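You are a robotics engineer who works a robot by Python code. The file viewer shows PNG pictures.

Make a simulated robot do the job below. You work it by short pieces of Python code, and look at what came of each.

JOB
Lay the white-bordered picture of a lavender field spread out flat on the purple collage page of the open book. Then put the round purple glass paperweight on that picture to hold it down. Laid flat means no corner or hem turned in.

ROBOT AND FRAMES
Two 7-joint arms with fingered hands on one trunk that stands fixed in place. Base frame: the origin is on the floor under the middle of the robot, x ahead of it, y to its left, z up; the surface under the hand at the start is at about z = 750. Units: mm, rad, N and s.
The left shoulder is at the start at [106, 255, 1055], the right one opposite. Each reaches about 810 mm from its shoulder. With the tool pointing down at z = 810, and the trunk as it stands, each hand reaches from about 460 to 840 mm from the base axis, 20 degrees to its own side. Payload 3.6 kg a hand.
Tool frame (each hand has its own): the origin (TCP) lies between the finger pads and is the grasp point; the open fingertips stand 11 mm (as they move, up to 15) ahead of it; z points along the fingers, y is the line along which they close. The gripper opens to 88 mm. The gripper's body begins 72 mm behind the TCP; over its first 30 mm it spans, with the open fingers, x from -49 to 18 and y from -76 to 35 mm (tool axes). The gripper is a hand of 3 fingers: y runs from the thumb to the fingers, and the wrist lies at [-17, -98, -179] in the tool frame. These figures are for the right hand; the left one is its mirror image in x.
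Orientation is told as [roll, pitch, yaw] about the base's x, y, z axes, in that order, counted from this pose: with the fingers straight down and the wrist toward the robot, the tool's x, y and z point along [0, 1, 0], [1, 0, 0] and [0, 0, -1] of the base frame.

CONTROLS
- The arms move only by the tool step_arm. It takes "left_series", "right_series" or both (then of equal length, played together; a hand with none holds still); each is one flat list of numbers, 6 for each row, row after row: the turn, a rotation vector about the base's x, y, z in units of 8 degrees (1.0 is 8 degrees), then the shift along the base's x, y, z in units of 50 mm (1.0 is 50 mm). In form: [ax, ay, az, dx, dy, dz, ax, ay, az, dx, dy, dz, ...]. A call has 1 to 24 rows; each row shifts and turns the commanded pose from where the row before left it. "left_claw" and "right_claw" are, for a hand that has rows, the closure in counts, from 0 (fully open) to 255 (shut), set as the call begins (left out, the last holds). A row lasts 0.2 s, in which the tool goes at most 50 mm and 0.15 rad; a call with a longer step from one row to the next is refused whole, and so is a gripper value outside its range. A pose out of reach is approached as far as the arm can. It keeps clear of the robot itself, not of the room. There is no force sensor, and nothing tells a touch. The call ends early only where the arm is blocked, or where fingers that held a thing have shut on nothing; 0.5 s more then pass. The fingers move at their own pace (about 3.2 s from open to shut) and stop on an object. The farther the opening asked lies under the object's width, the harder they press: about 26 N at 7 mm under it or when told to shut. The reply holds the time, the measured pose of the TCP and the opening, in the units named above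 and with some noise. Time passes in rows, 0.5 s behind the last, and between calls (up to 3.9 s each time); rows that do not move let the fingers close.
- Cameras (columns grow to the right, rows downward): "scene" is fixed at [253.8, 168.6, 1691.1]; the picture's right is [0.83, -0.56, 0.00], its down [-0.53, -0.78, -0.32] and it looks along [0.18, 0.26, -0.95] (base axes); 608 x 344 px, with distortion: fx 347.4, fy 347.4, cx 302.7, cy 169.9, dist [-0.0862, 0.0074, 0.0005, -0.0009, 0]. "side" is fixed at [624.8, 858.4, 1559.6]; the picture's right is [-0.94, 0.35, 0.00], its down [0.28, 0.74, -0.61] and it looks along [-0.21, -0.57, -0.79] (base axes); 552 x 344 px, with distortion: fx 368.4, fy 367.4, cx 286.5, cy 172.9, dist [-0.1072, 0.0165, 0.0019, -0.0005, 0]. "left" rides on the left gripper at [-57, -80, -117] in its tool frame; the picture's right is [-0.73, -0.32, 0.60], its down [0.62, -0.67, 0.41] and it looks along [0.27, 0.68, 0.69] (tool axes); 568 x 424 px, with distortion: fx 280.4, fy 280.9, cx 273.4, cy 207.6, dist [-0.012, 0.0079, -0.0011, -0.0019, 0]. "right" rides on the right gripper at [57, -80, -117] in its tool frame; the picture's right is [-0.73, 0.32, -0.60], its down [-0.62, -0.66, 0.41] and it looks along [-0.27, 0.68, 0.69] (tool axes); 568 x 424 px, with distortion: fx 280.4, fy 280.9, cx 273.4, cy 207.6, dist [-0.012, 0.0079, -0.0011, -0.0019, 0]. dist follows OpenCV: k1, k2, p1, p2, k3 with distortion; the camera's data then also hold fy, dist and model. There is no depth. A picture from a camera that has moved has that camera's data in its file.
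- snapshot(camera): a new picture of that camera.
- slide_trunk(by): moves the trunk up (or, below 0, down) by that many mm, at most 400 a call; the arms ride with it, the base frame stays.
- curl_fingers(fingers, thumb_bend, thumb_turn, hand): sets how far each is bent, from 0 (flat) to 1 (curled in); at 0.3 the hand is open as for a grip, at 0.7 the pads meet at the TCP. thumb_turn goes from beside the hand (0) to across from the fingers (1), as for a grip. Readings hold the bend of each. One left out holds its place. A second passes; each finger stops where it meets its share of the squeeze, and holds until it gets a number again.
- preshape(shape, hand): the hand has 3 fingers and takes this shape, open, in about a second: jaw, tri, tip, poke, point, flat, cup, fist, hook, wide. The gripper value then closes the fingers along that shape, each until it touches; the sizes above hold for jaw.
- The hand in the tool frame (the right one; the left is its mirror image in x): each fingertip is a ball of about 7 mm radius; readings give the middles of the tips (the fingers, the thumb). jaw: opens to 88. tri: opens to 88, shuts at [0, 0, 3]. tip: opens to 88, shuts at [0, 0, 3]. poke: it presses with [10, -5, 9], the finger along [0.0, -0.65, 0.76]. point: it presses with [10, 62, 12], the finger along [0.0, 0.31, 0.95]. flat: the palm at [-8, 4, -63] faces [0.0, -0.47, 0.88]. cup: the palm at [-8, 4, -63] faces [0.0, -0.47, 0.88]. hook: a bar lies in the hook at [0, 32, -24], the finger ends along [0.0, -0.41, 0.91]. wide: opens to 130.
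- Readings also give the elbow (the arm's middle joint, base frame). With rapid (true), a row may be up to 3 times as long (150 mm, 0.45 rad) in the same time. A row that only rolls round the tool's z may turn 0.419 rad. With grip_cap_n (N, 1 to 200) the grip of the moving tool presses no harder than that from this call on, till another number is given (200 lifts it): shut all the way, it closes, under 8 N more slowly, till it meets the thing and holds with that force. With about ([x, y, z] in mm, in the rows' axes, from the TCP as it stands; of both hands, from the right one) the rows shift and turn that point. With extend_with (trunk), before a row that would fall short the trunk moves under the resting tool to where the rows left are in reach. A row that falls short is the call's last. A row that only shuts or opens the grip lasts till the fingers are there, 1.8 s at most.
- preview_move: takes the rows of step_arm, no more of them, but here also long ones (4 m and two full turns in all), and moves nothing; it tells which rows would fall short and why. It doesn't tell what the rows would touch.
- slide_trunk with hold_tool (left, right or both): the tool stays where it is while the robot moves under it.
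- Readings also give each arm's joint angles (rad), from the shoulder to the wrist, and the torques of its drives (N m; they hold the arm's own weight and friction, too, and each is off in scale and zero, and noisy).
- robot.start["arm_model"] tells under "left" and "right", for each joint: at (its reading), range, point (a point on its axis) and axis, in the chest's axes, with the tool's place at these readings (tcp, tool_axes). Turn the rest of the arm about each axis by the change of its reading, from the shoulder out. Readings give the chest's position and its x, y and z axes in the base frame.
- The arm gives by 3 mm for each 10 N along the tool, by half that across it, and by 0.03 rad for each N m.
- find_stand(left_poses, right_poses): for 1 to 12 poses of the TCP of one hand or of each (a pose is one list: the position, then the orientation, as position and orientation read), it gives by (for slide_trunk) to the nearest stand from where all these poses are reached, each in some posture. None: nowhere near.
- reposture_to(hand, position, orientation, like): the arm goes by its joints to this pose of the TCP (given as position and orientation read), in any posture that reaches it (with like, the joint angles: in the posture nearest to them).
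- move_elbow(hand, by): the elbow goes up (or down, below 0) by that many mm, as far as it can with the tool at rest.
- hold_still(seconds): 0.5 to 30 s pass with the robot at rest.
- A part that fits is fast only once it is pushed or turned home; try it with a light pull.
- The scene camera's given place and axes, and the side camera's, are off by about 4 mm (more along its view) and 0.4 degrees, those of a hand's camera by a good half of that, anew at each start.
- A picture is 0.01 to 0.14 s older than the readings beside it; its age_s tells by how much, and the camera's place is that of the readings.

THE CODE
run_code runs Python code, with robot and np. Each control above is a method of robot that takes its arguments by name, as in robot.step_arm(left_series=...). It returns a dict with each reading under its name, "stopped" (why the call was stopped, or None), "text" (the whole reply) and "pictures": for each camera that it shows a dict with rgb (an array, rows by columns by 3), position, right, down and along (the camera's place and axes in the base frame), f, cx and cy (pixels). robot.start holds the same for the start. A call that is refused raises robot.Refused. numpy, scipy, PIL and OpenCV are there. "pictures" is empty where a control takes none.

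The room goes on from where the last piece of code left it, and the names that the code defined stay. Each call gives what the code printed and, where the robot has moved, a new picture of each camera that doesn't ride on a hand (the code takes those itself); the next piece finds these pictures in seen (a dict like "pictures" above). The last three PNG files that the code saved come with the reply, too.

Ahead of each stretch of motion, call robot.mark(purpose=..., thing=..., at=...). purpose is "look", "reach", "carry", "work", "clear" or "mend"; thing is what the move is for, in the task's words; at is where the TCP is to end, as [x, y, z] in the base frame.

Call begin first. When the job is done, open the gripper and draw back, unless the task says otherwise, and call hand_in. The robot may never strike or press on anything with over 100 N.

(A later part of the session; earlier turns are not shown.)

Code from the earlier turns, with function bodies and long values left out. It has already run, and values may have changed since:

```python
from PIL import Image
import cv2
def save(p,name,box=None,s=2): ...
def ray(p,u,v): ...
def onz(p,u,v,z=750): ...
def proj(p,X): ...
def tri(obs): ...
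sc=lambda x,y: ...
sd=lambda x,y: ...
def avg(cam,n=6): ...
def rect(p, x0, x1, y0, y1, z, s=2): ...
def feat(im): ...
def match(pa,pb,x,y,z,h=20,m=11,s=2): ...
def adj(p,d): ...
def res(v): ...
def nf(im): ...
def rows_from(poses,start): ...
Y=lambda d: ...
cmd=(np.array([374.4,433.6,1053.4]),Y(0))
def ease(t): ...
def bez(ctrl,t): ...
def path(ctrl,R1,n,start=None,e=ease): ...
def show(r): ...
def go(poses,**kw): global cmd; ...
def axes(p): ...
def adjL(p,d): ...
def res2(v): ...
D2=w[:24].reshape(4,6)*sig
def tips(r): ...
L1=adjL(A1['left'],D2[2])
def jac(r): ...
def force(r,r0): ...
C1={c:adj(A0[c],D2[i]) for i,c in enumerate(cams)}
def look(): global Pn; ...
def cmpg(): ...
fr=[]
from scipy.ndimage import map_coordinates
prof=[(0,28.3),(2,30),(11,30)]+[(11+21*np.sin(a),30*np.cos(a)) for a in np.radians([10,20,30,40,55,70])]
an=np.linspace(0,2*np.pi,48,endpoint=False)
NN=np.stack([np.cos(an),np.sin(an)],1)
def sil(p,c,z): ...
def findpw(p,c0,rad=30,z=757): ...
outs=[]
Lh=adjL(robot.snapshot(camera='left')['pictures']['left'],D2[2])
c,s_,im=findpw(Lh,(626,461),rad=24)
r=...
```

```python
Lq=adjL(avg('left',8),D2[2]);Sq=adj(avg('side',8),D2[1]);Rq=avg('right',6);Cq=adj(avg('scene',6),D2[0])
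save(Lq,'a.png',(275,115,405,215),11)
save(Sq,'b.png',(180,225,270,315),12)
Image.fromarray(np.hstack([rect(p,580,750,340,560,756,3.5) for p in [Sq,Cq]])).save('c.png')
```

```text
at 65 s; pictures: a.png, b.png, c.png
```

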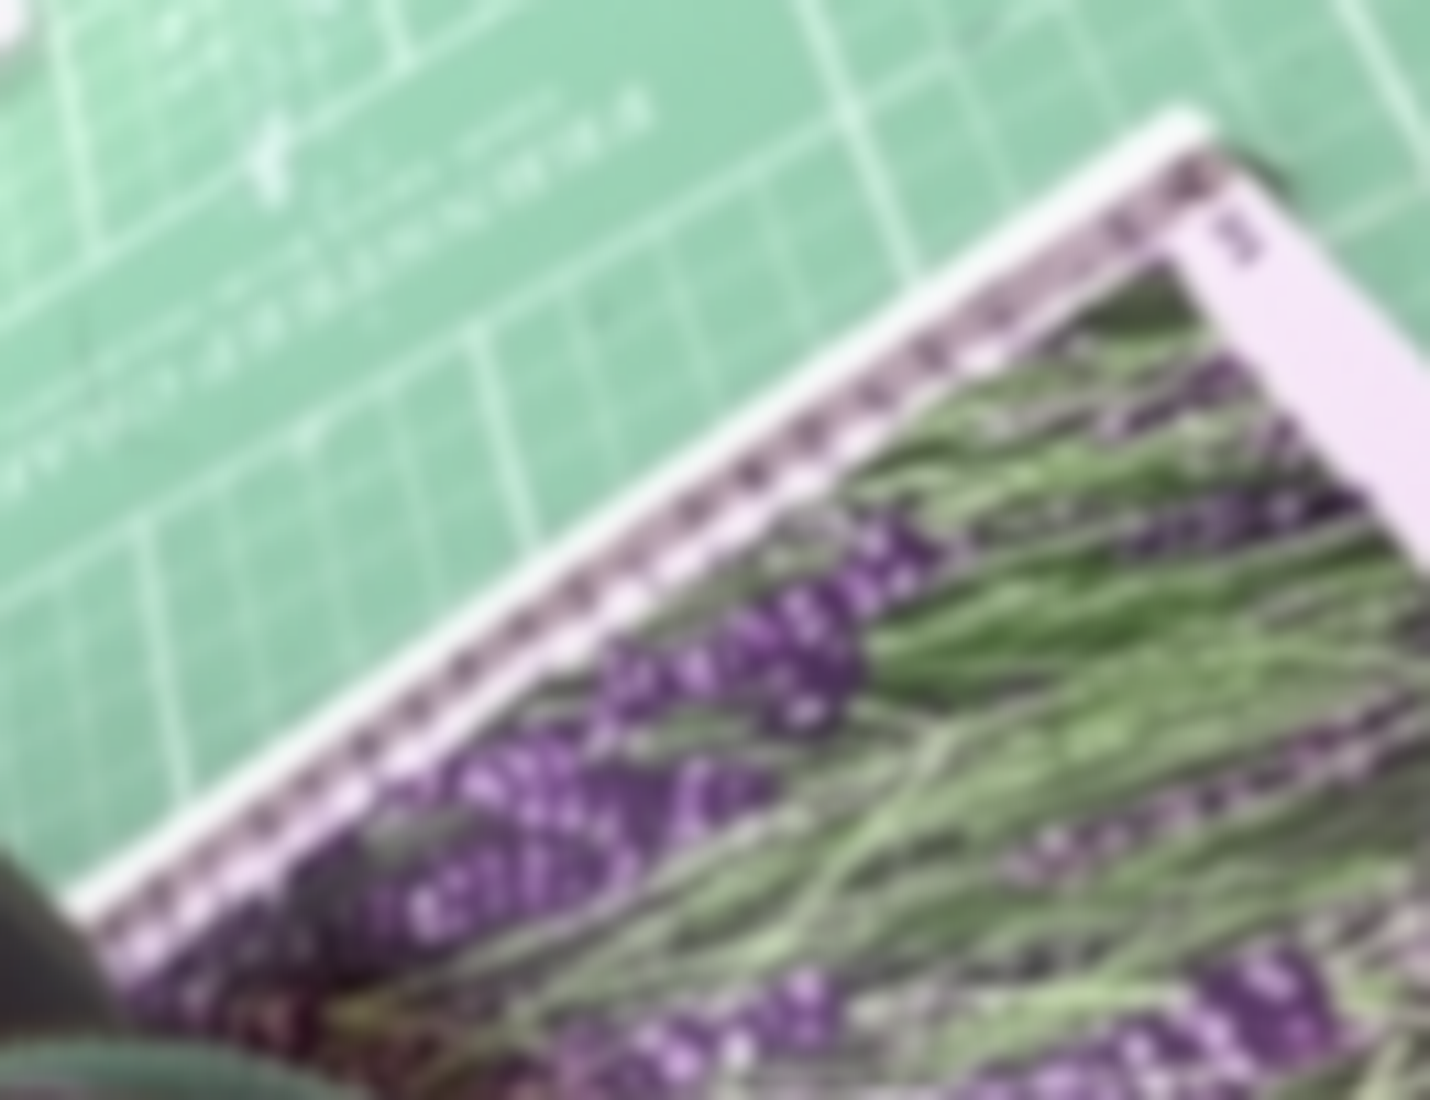

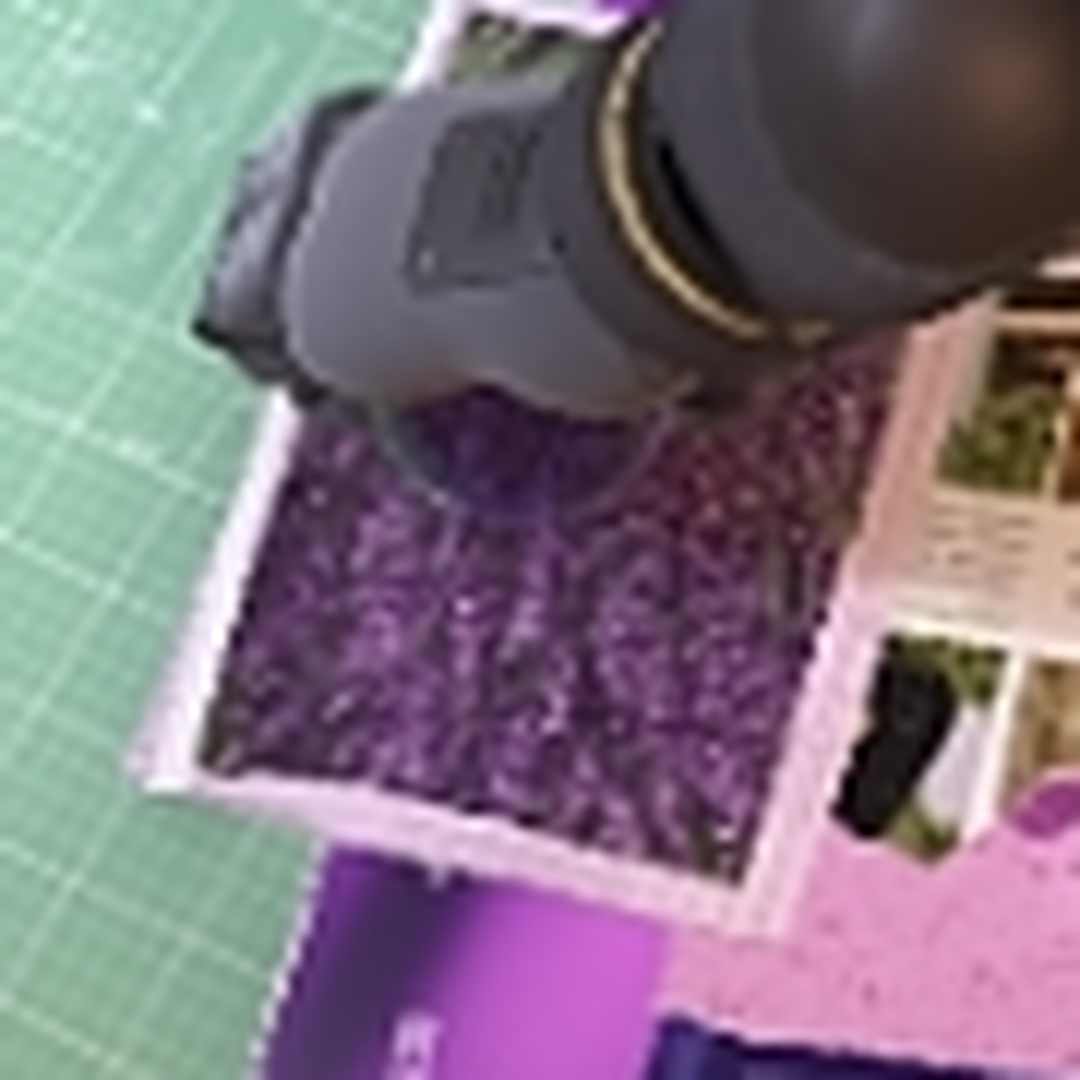

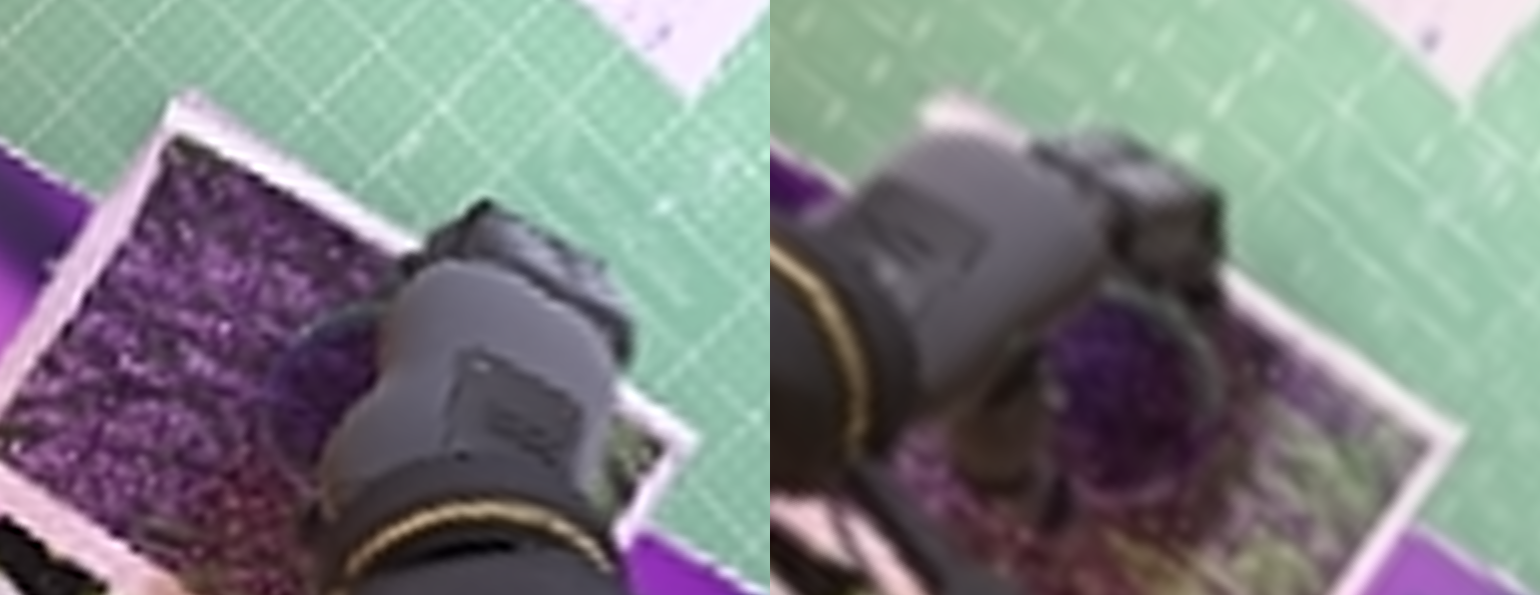

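```python
def rect2(p,c,ang,lu,lv,z,s=6):
    # u along the long axis (image right), v outward across (image up)
    a=np.radians(ang);U=np.array([np.cos(a),np.sin(a),0]);V=np.array([np.sin(a),-np.cos(a),0])
    M=np.stack([V,U,[0,0,1]]);q=dict(p);q['position']=M@(p['position']-[c[0],c[1],0])
    for k in ['right','down','along']:q[k]=M@p[k]
    return rect(q,lv[0],lv[1],lu[0],lu[1],z,s)
rowsI=[rect2(p,(590,228),46.8,(-110,110),(-25,30),754,6) for p in [L1,C1['right'],C1['side']]]
Image.fromarray(np.vstack(rowsI)).save('a.png')
rowsI=[rect2(p,(670,438),58.5,(-110,110),(-25,30),755,6) for p in [Lq,Sq,Cq]]+[rect2(Lh,(666,440),58.5,(-110,110),(-25,30),755,6)]
Image.fromarray(np.vstack(rowsI)).save('b.png')
```

```text
at 65 s; pictures: a.png, b.png
```

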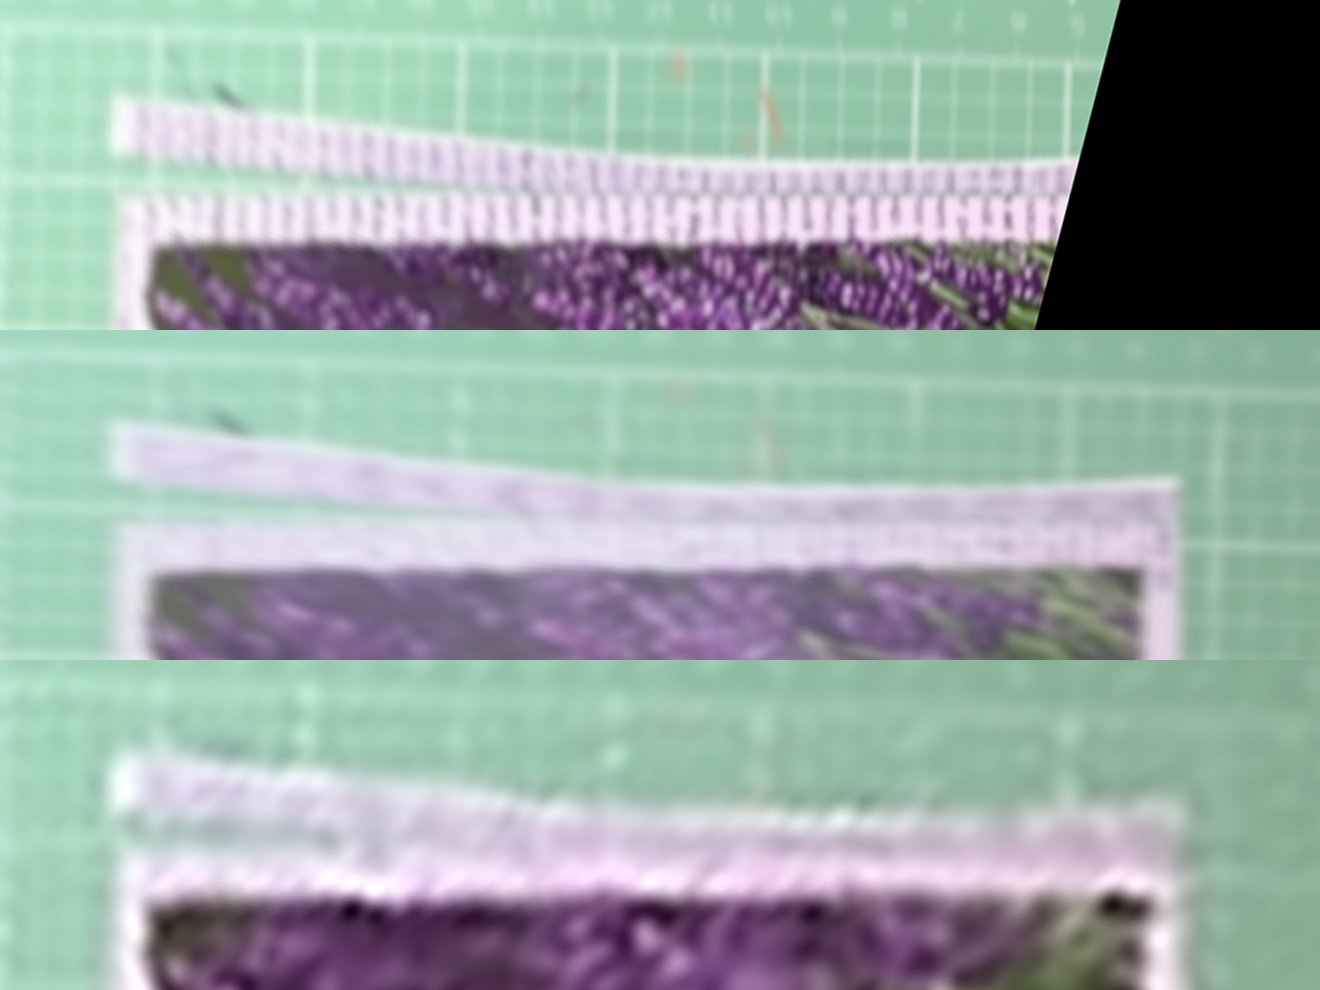

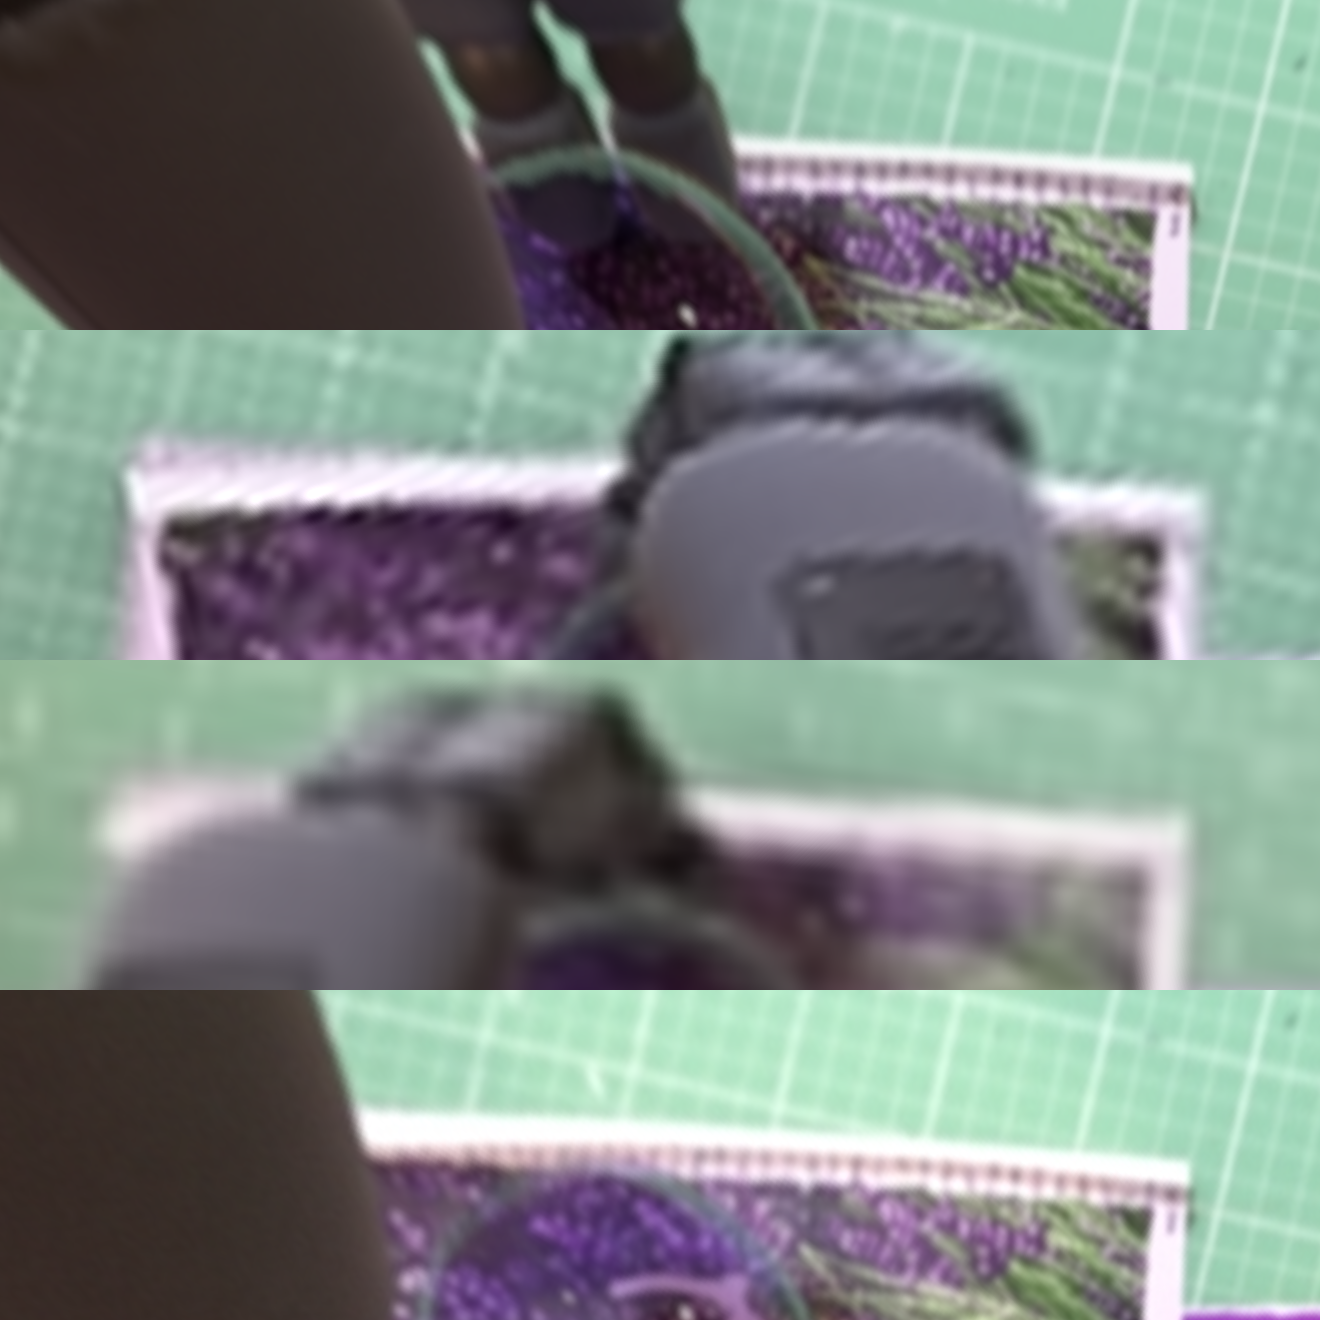

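```python
G0=Lq;r_f=r
robot.mark(purpose='mend',thing='white-bordered picture of a lavender field',at=[558,504,767])
s=(cmd[0]+[0,0,-1.2],cmd[1])
r=go([s]+path([s[0]+[-24,14.5,0]],Y(-27),5,start=s));print(force(r,r_f),tips(r))
look();cmpg()
```

```text
cmd [608.3 476.5 765.6]
stopped None
time_s 66.6
left_position [606.5, 473.7, 768.9]
left_orientation [-0.003, -0.001, -0.473]
left_gripper_width 47.1
left_bend [0.45, 0.53, 0.99]
left_fingertips [[-10.1, 35.6, 3.0], [9.8, 35.1, 3.6], [0.4, -33.2, 2.2]]
left_joint angles [-1.03, 2.056, 0.7, 1.304, 2.424, -0.503, -0.796]
left_joint torques [14.93, 5.36, 6.28, -1.59, 0.02, 0.26, 0.07]
left_elbow [266.0, 523.2, 1083.9]
chest position [89.5, 1.3, 1058.8]
[-1.7  1.5  3.3] [[633.6 448.5 766. ]
 [642.2 466.4 765.3]
 [577.1 489.2 766.7]]
at 67 s; pictures: scene, side, a.png, b.png, c.png
```

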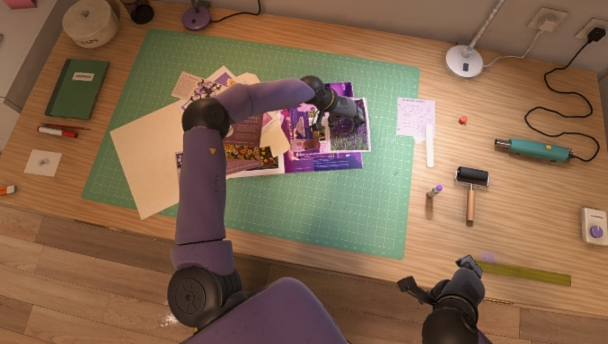

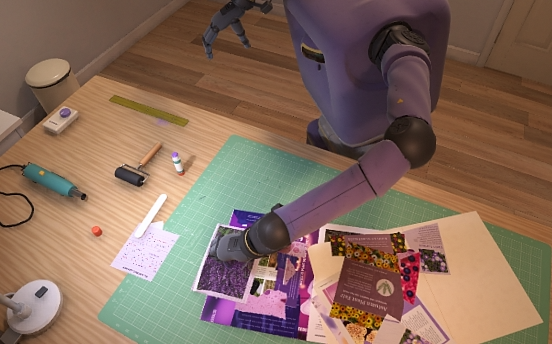

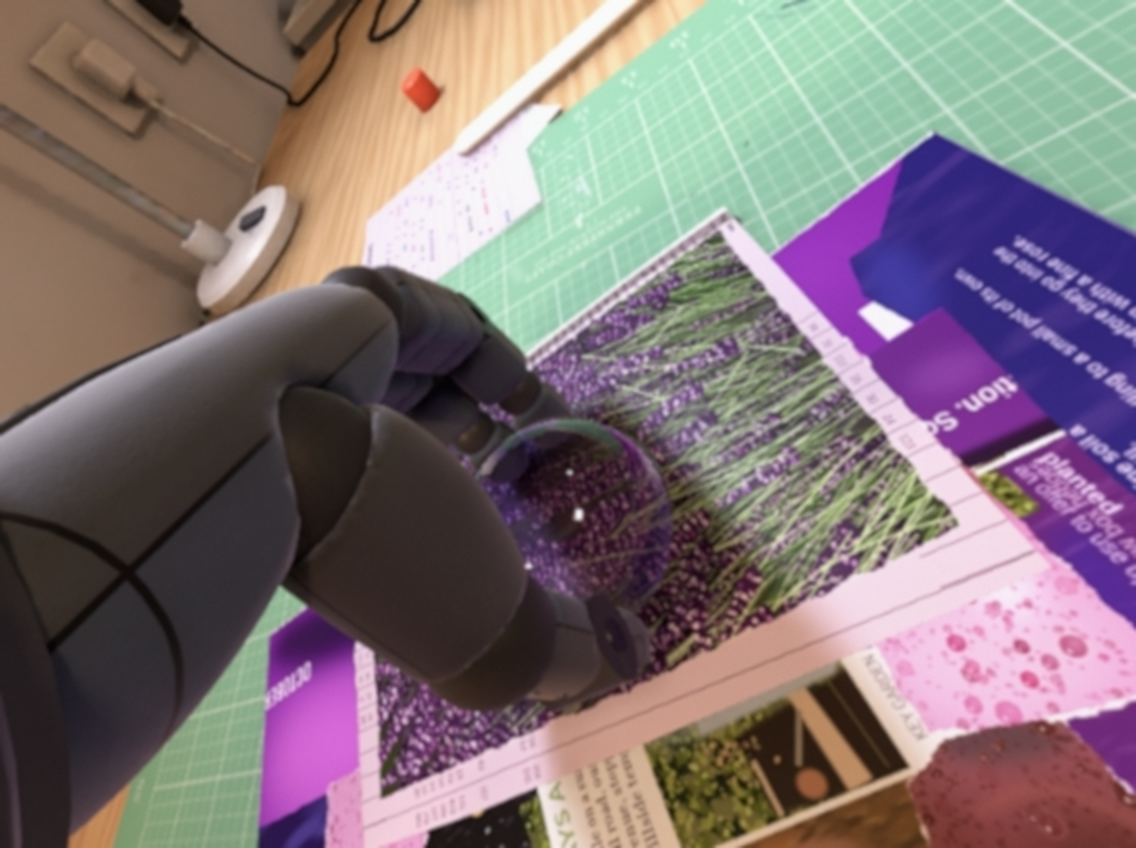

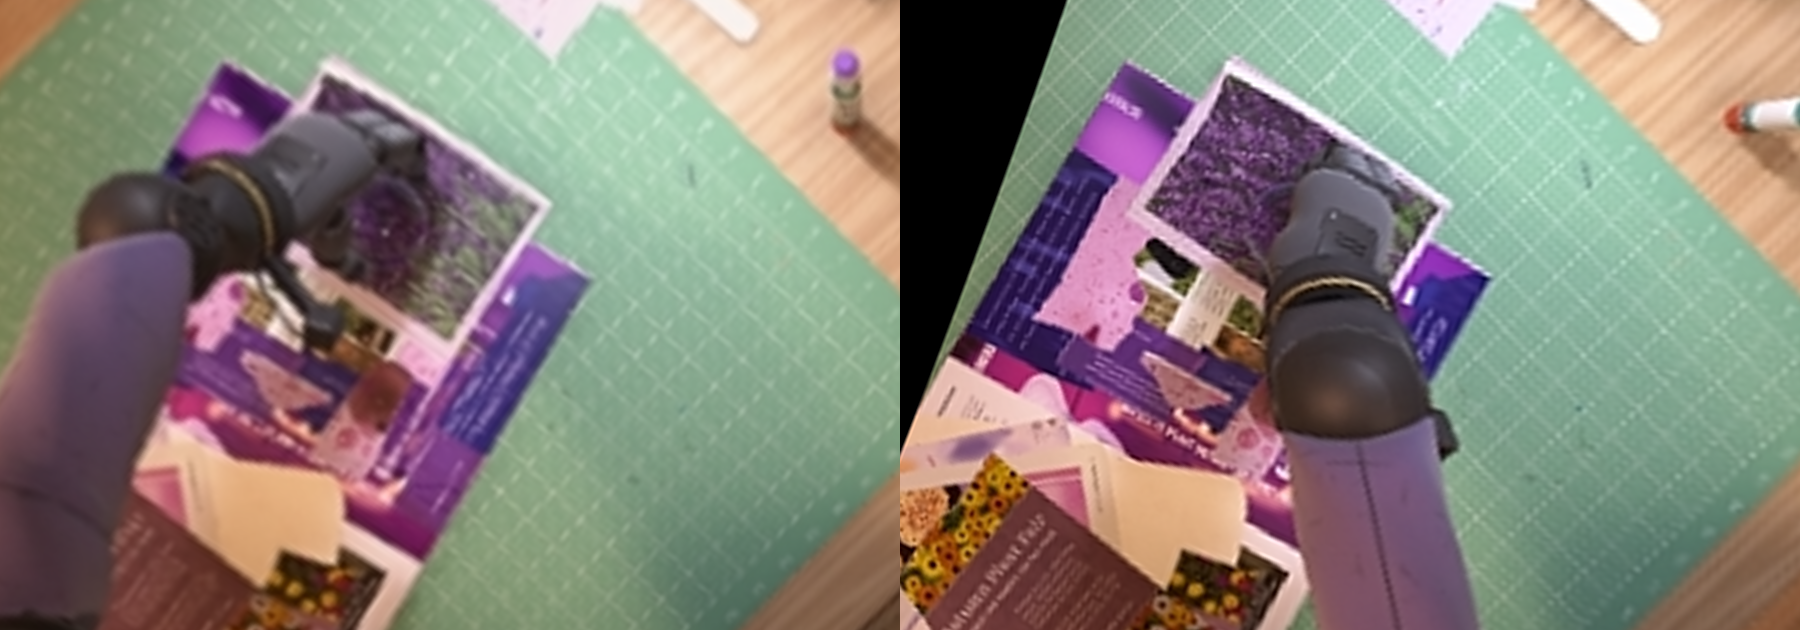

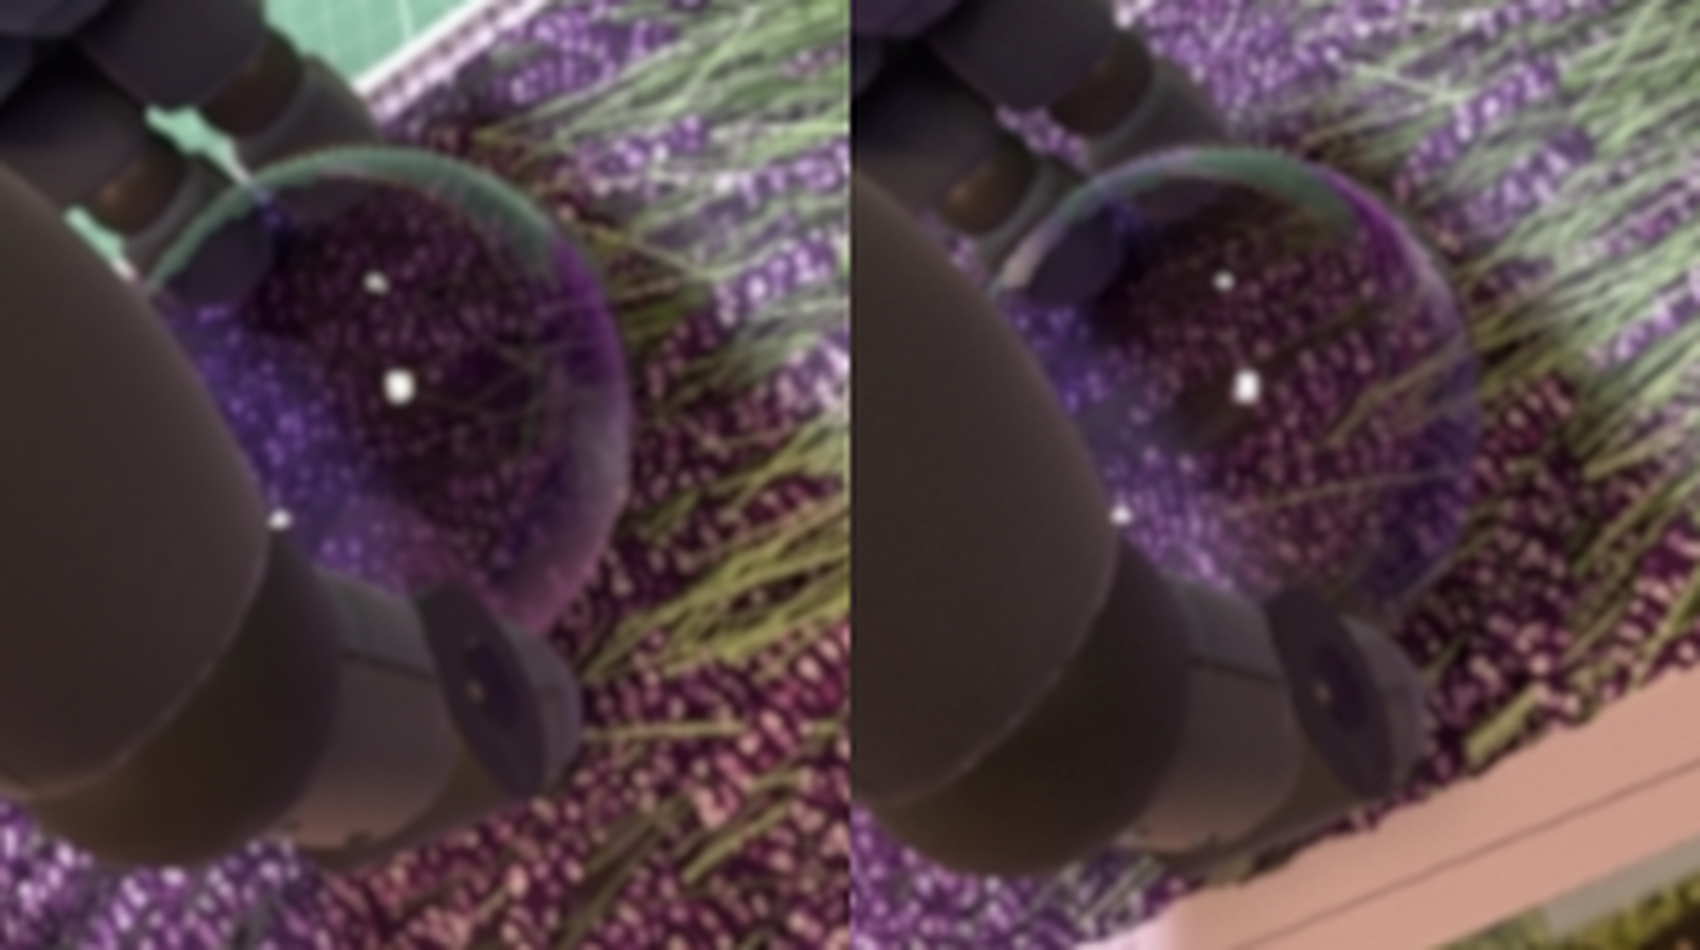

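```python
def snapL(): return adjL(robot.snapshot(camera='left')['pictures']['left'],D2[2])
def strip(ps,name,box=(200,100,480,400),s=2.1):
    Image.fromarray(np.hstack([cv2.resize(np.asarray(p['rgb']).astype(np.uint8)[box[1]:box[3],box[0]:box[2]],None,fx=s,fy=s,interpolation=cv2.INTER_CUBIC) for p in ps])).save(name)
def shift(a,b,box=(350,170,450,290)):
    g=lambda p:np.asarray(p['rgb'],np.float32).mean(2)[box[1]:box[3],box[0]:box[2]]
    w=cv2.createHanningWindow((box[2]-box[0],box[3]-box[1]),cv2.CV_32F)
    s,q=cv2.phaseCorrelate(g(a).copy(),g(b).copy(),w);return round(s[0],2),round(s[1],2),round(q,2)
robot.mark(purpose='mend',thing='round purple glass paperweight',at=[607,474,768])
r_g=r;f0=snapL()
r=go([cmd]*2,left_claw=80);print(force(r,r_g))
f1=snapL();f2=snapL();f3=snapL();f4=snapL()
print(shift(f0,f1),shift(f1,f2),shift(f2,f3),shift(f3,f4))
strip([f0,f1,f2],'a.png');strip([f3,f4],'b.png')
```

```text
cmd [608.3 476.5 765.6]
stopped None
time_s 67.9
left_position [606.5, 473.5, 768.5]
left_orientation [-0.003, -0.001, -0.473]
left_gripper_width 60.3
left_bend [0.42, 0.43, 0.99]
left_fingertips [[-9.9, 37.8, 2.4], [9.9, 38.1, 3.1], [-0.8, -39.3, 2.2]]
left_joint angles [-1.031, 2.058, 0.7, 1.304, 2.424, -0.503, -0.796]
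left_joint torques [16.1, 5.96, 7.05, -1.98, 0.09, 0.43, 0.05]
left_elbow [266.0, 523.2, 1083.9]
chest position [89.6, 1.3, 1058.8]
[-0.4 -0.1 -2. ]
(-1.99, -4.98, 0.86) (0.25, 0.28, 0.25) (-0.06, -0.86, 0.25) (-0.69, -0.46, 0.94)
at 69 s; pictures: scene, side, a.png, b.png
```

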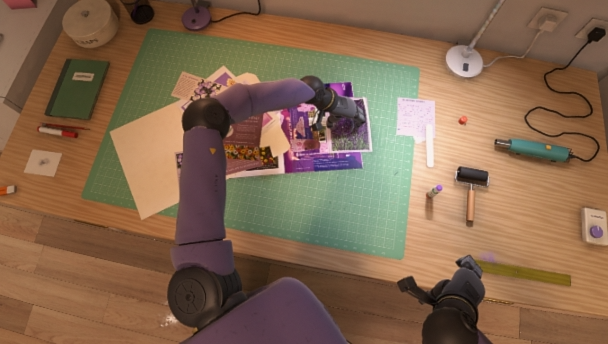

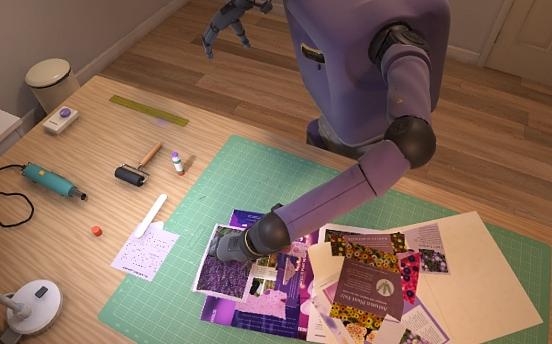

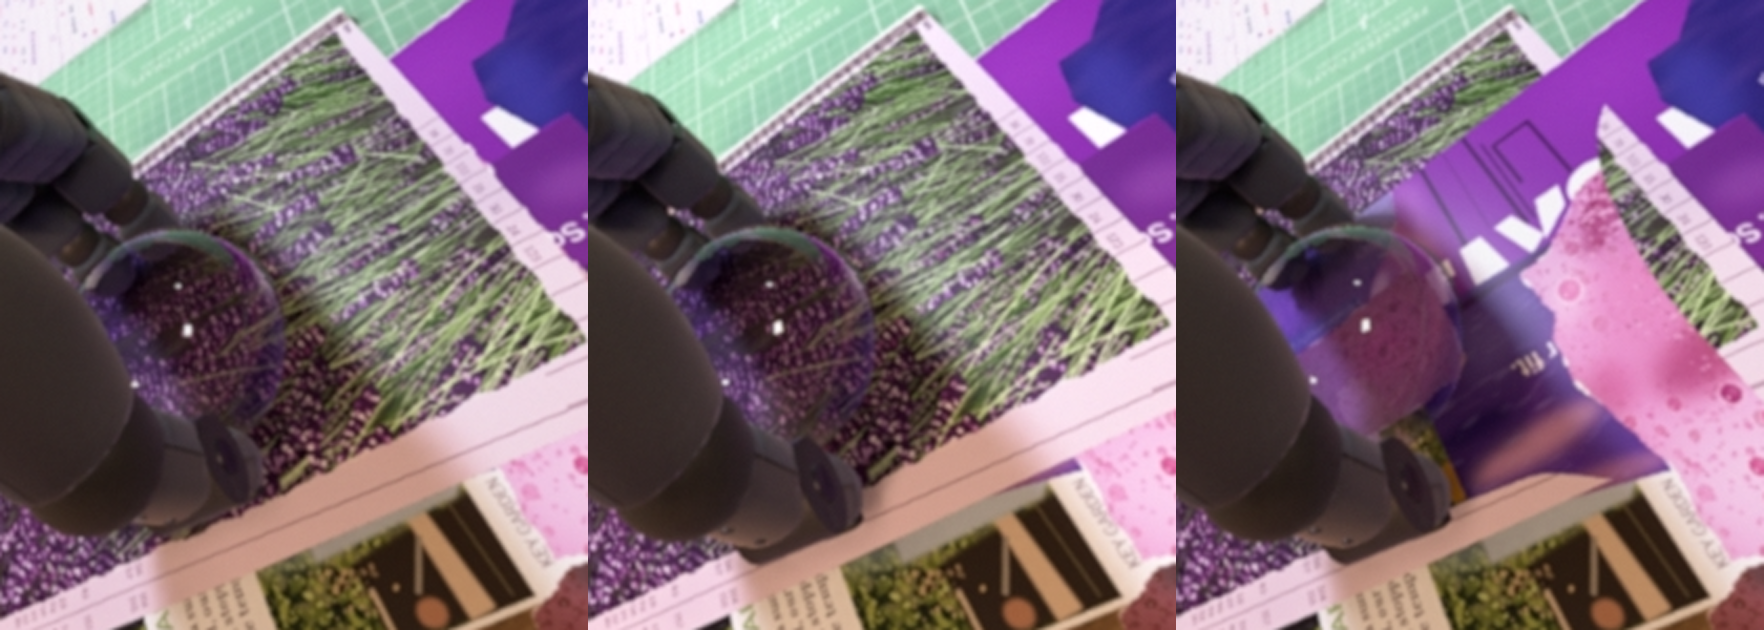

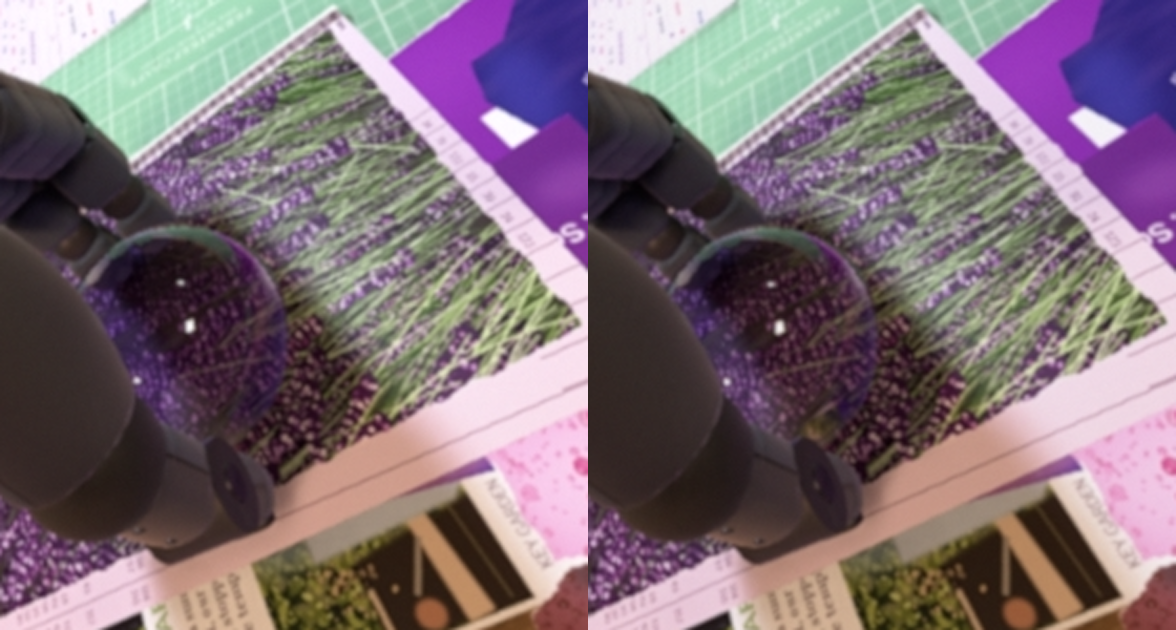

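```python
fs=[snapL() for i in range(6)]
print(shift(f4,fs[0]),[shift(a,b) for a,b in zip(fs[:-1],fs[1:])])
strip(fs[:3],'a.png',(160,90,540,424),1.6);strip(fs[3:],'b.png',(160,90,540,424),1.6)
```

```text
(-7.4, -2.71, 0.7) [(-0.69, -0.67, 0.87), (-0.45, -0.04, 0.9), (-15.57, -12.94, 0.05), (0.14, -0.02, 0.61), (-1.28, -0.17, 0.24)]
at 75 s; pictures: a.png, b.png
```

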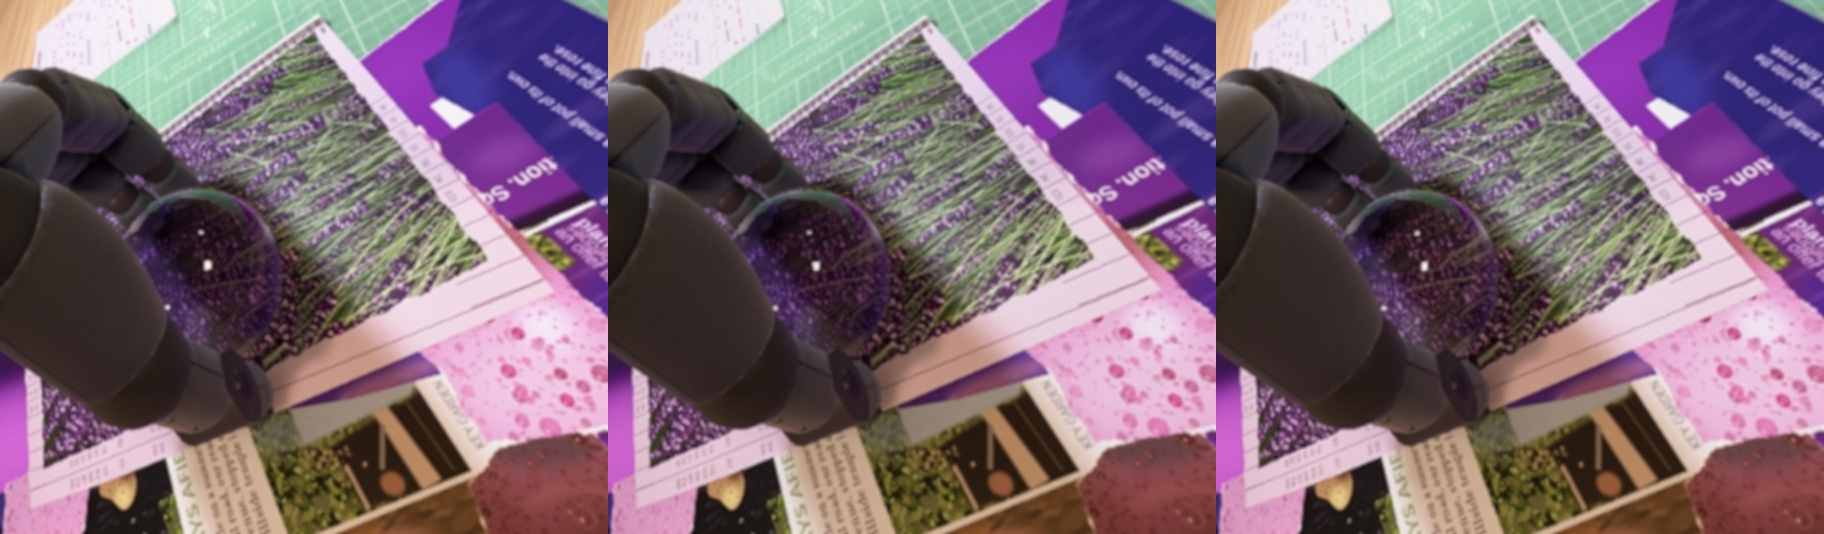

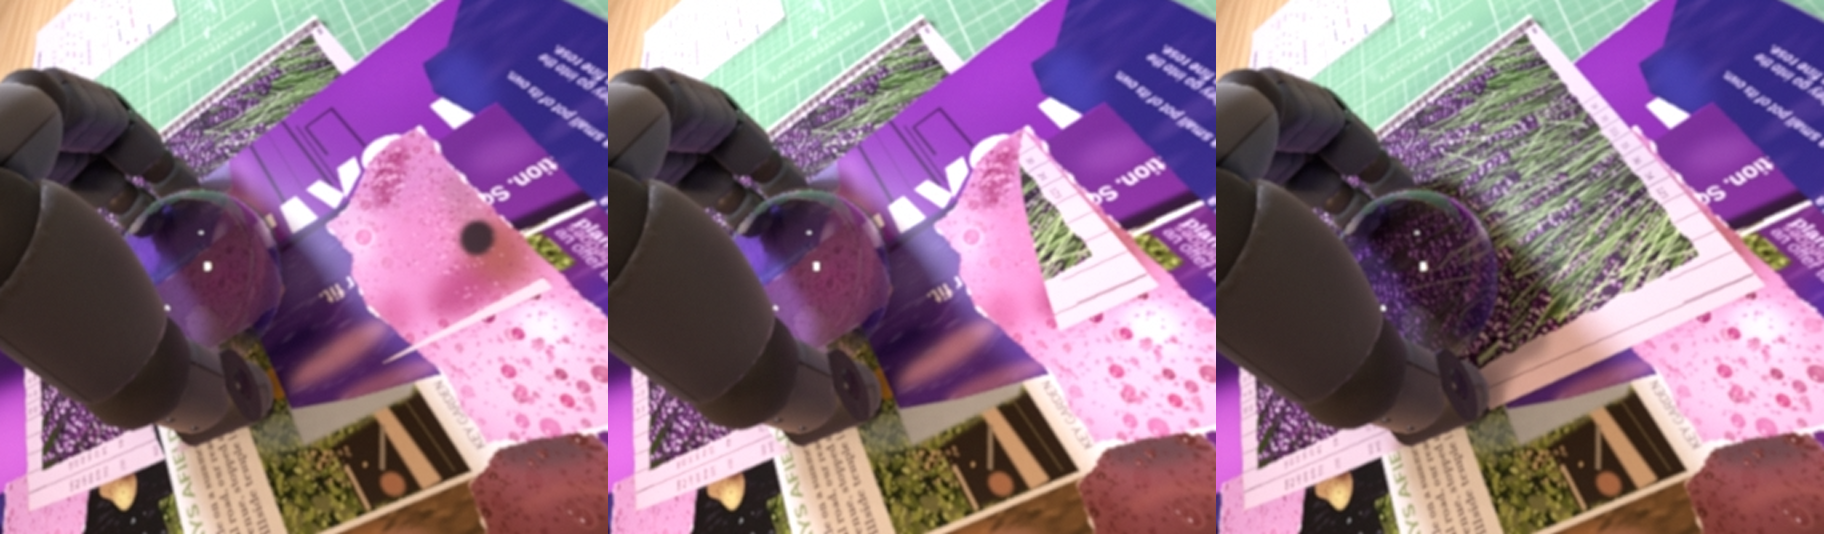

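```python
r=go([cmd]*6,left_claw=255,grip_cap_n=26)
f0=snapL();Sq=adj(avg('side',2),D2[1]);Cq=adj(avg('scene',2),D2[0])
Image.fromarray(np.hstack([rect(p,480,760,330,630,757,2) for p in [Cq,Sq,f0]])).save('b.png');strip([G0,f0],'a.png')
```

```text
cmd [608.3 476.5 765.6]
stopped None
time_s 80.5
left_position [606.6, 473.5, 769.2]
left_orientation [-0.003, 0.0, -0.473]
left_gripper_width 48.3
left_bend [0.45, 0.5, 1.0]
left_fingertips [[-10.1, 35.1, 2.8], [10.2, 35.2, 3.2], [0.1, -33.5, 2.8]]
left_joint angles [-1.03, 2.058, 0.7, 1.302, 2.424, -0.504, -0.794]
left_joint torques [14.66, 5.84, 6.52, -1.68, 0.05, 0.38, 0.04]
left_elbow [268.0, 521.2, 1084.8]
chest position [89.4, 1.2, 1058.8]
at 81 s; pictures: scene, side, b.png, a.png
```

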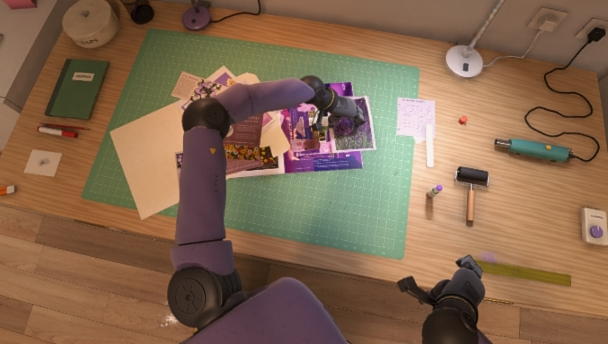

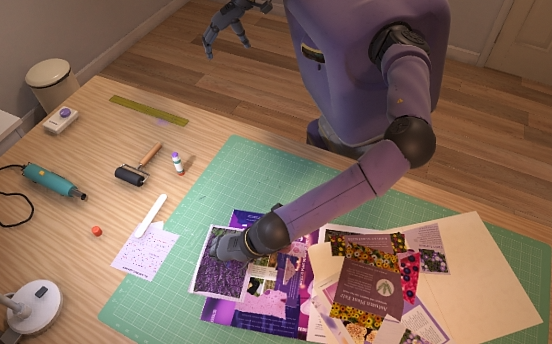

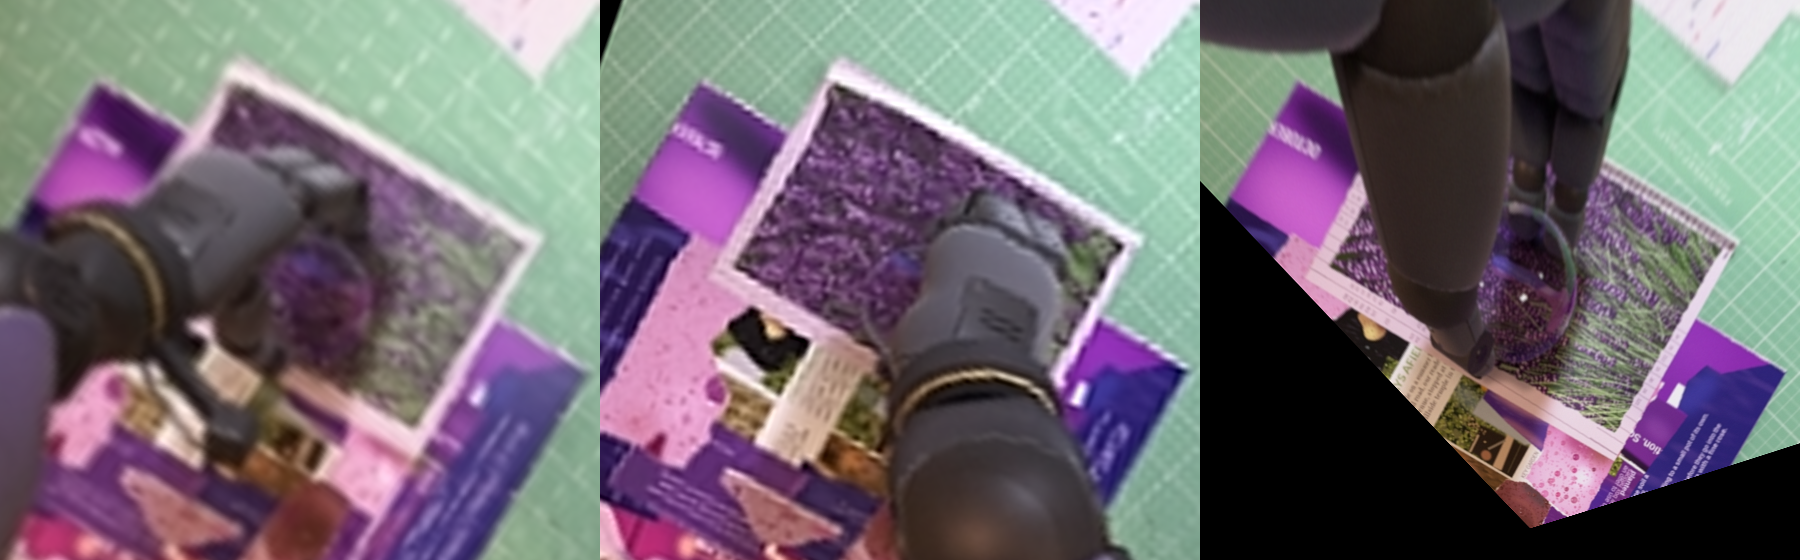

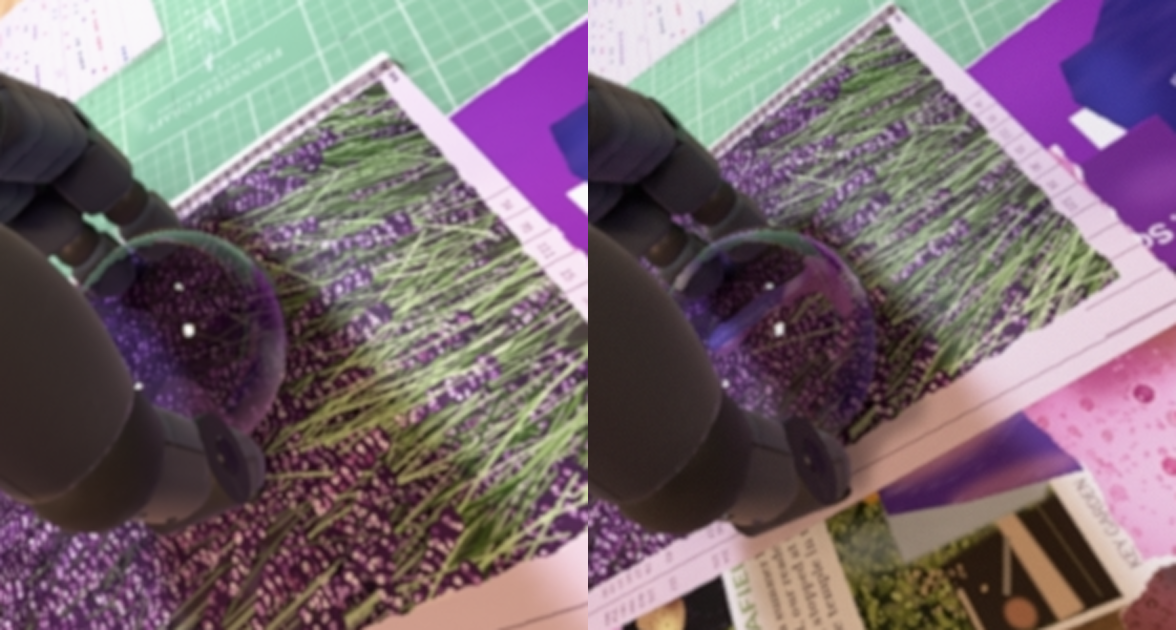

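```python
robot.mark(purpose='mend',thing='round purple glass paperweight',at=[641,521,768])
r=go(path([(608.3,476.5,783),(642.5,524,783),(642.5,524,766)],cmd[1],6));r_g=r
f0=snapL()
r=go([cmd]*2,left_claw=70);print(force(r,r_g))
fs=[snapL() for i in range(7)]
bx=(370,120,470,240)
print(shift(f0,fs[0],bx),[shift(a,b,bx) for a,b in zip(fs[:-1],fs[1:])])
strip([f0]+fs[:3],'a.png',(200,30,568,400),1.25);strip(fs[3:],'b.png',(200,30,568,400),1.25)
```

```text
cmd [642.5 524.  766. ]
stopped None
time_s 82.2
left_position [641.4, 520.0, 769.9]
left_orientation [0.001, -0.002, -0.465]
left_gripper_width 48.1
left_bend [0.45, 0.5, 1.0]
left_fingertips [[-10.1, 35.1, 2.8], [10.2, 35.2, 3.2], [0.1, -33.5, 2.8]]
left_joint angles [-1.141, 2.21, 0.646, 0.92, 2.862, -0.663, -1.15]
left_joint torques [18.9, 4.12, 5.57, -3.1, 0.16, 0.3, 0.11]
left_elbow [306.9, 494.9, 1071.2]
chest position [89.8, 1.4, 1058.8]
cmd [642.5 524.  766. ]
stopped None
time_s 84.0
left_position [641.6, 519.6, 769.6]
left_orientation [0.001, -0.002, -0.465]
left_gripper_width 65.0
left_bend [0.41, 0.4, 0.99]
left_fingertips [[-10.1, 39.8, 2.8], [9.4, 39.8, 2.8], [0.0, -39.4, 3.3]]
left_joint angles [-1.143, 2.21, 0.648, 0.92, 2.861, -0.663, -1.15]
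left_joint torques [17.74, 3.73, 5.45, -3.24, 0.18, 0.27, 0.05]
left_elbow [306.9, 494.9, 1071.2]
chest position [89.7, 1.3, 1058.8]
[ 0.  -0.2  0.9]
(-1.68, -0.21, 0.92) [(0.14, 0.08, 0.93), (-0.23, -0.17, 0.95), (-0.43, 0.01, 0.82), (-0.22, -0.22, 0.83), (-0.24, -0.17, 0.93), (-0.02, 0.17, 0.9)]
at 86 s; pictures: scene, side, a.png, b.png
```

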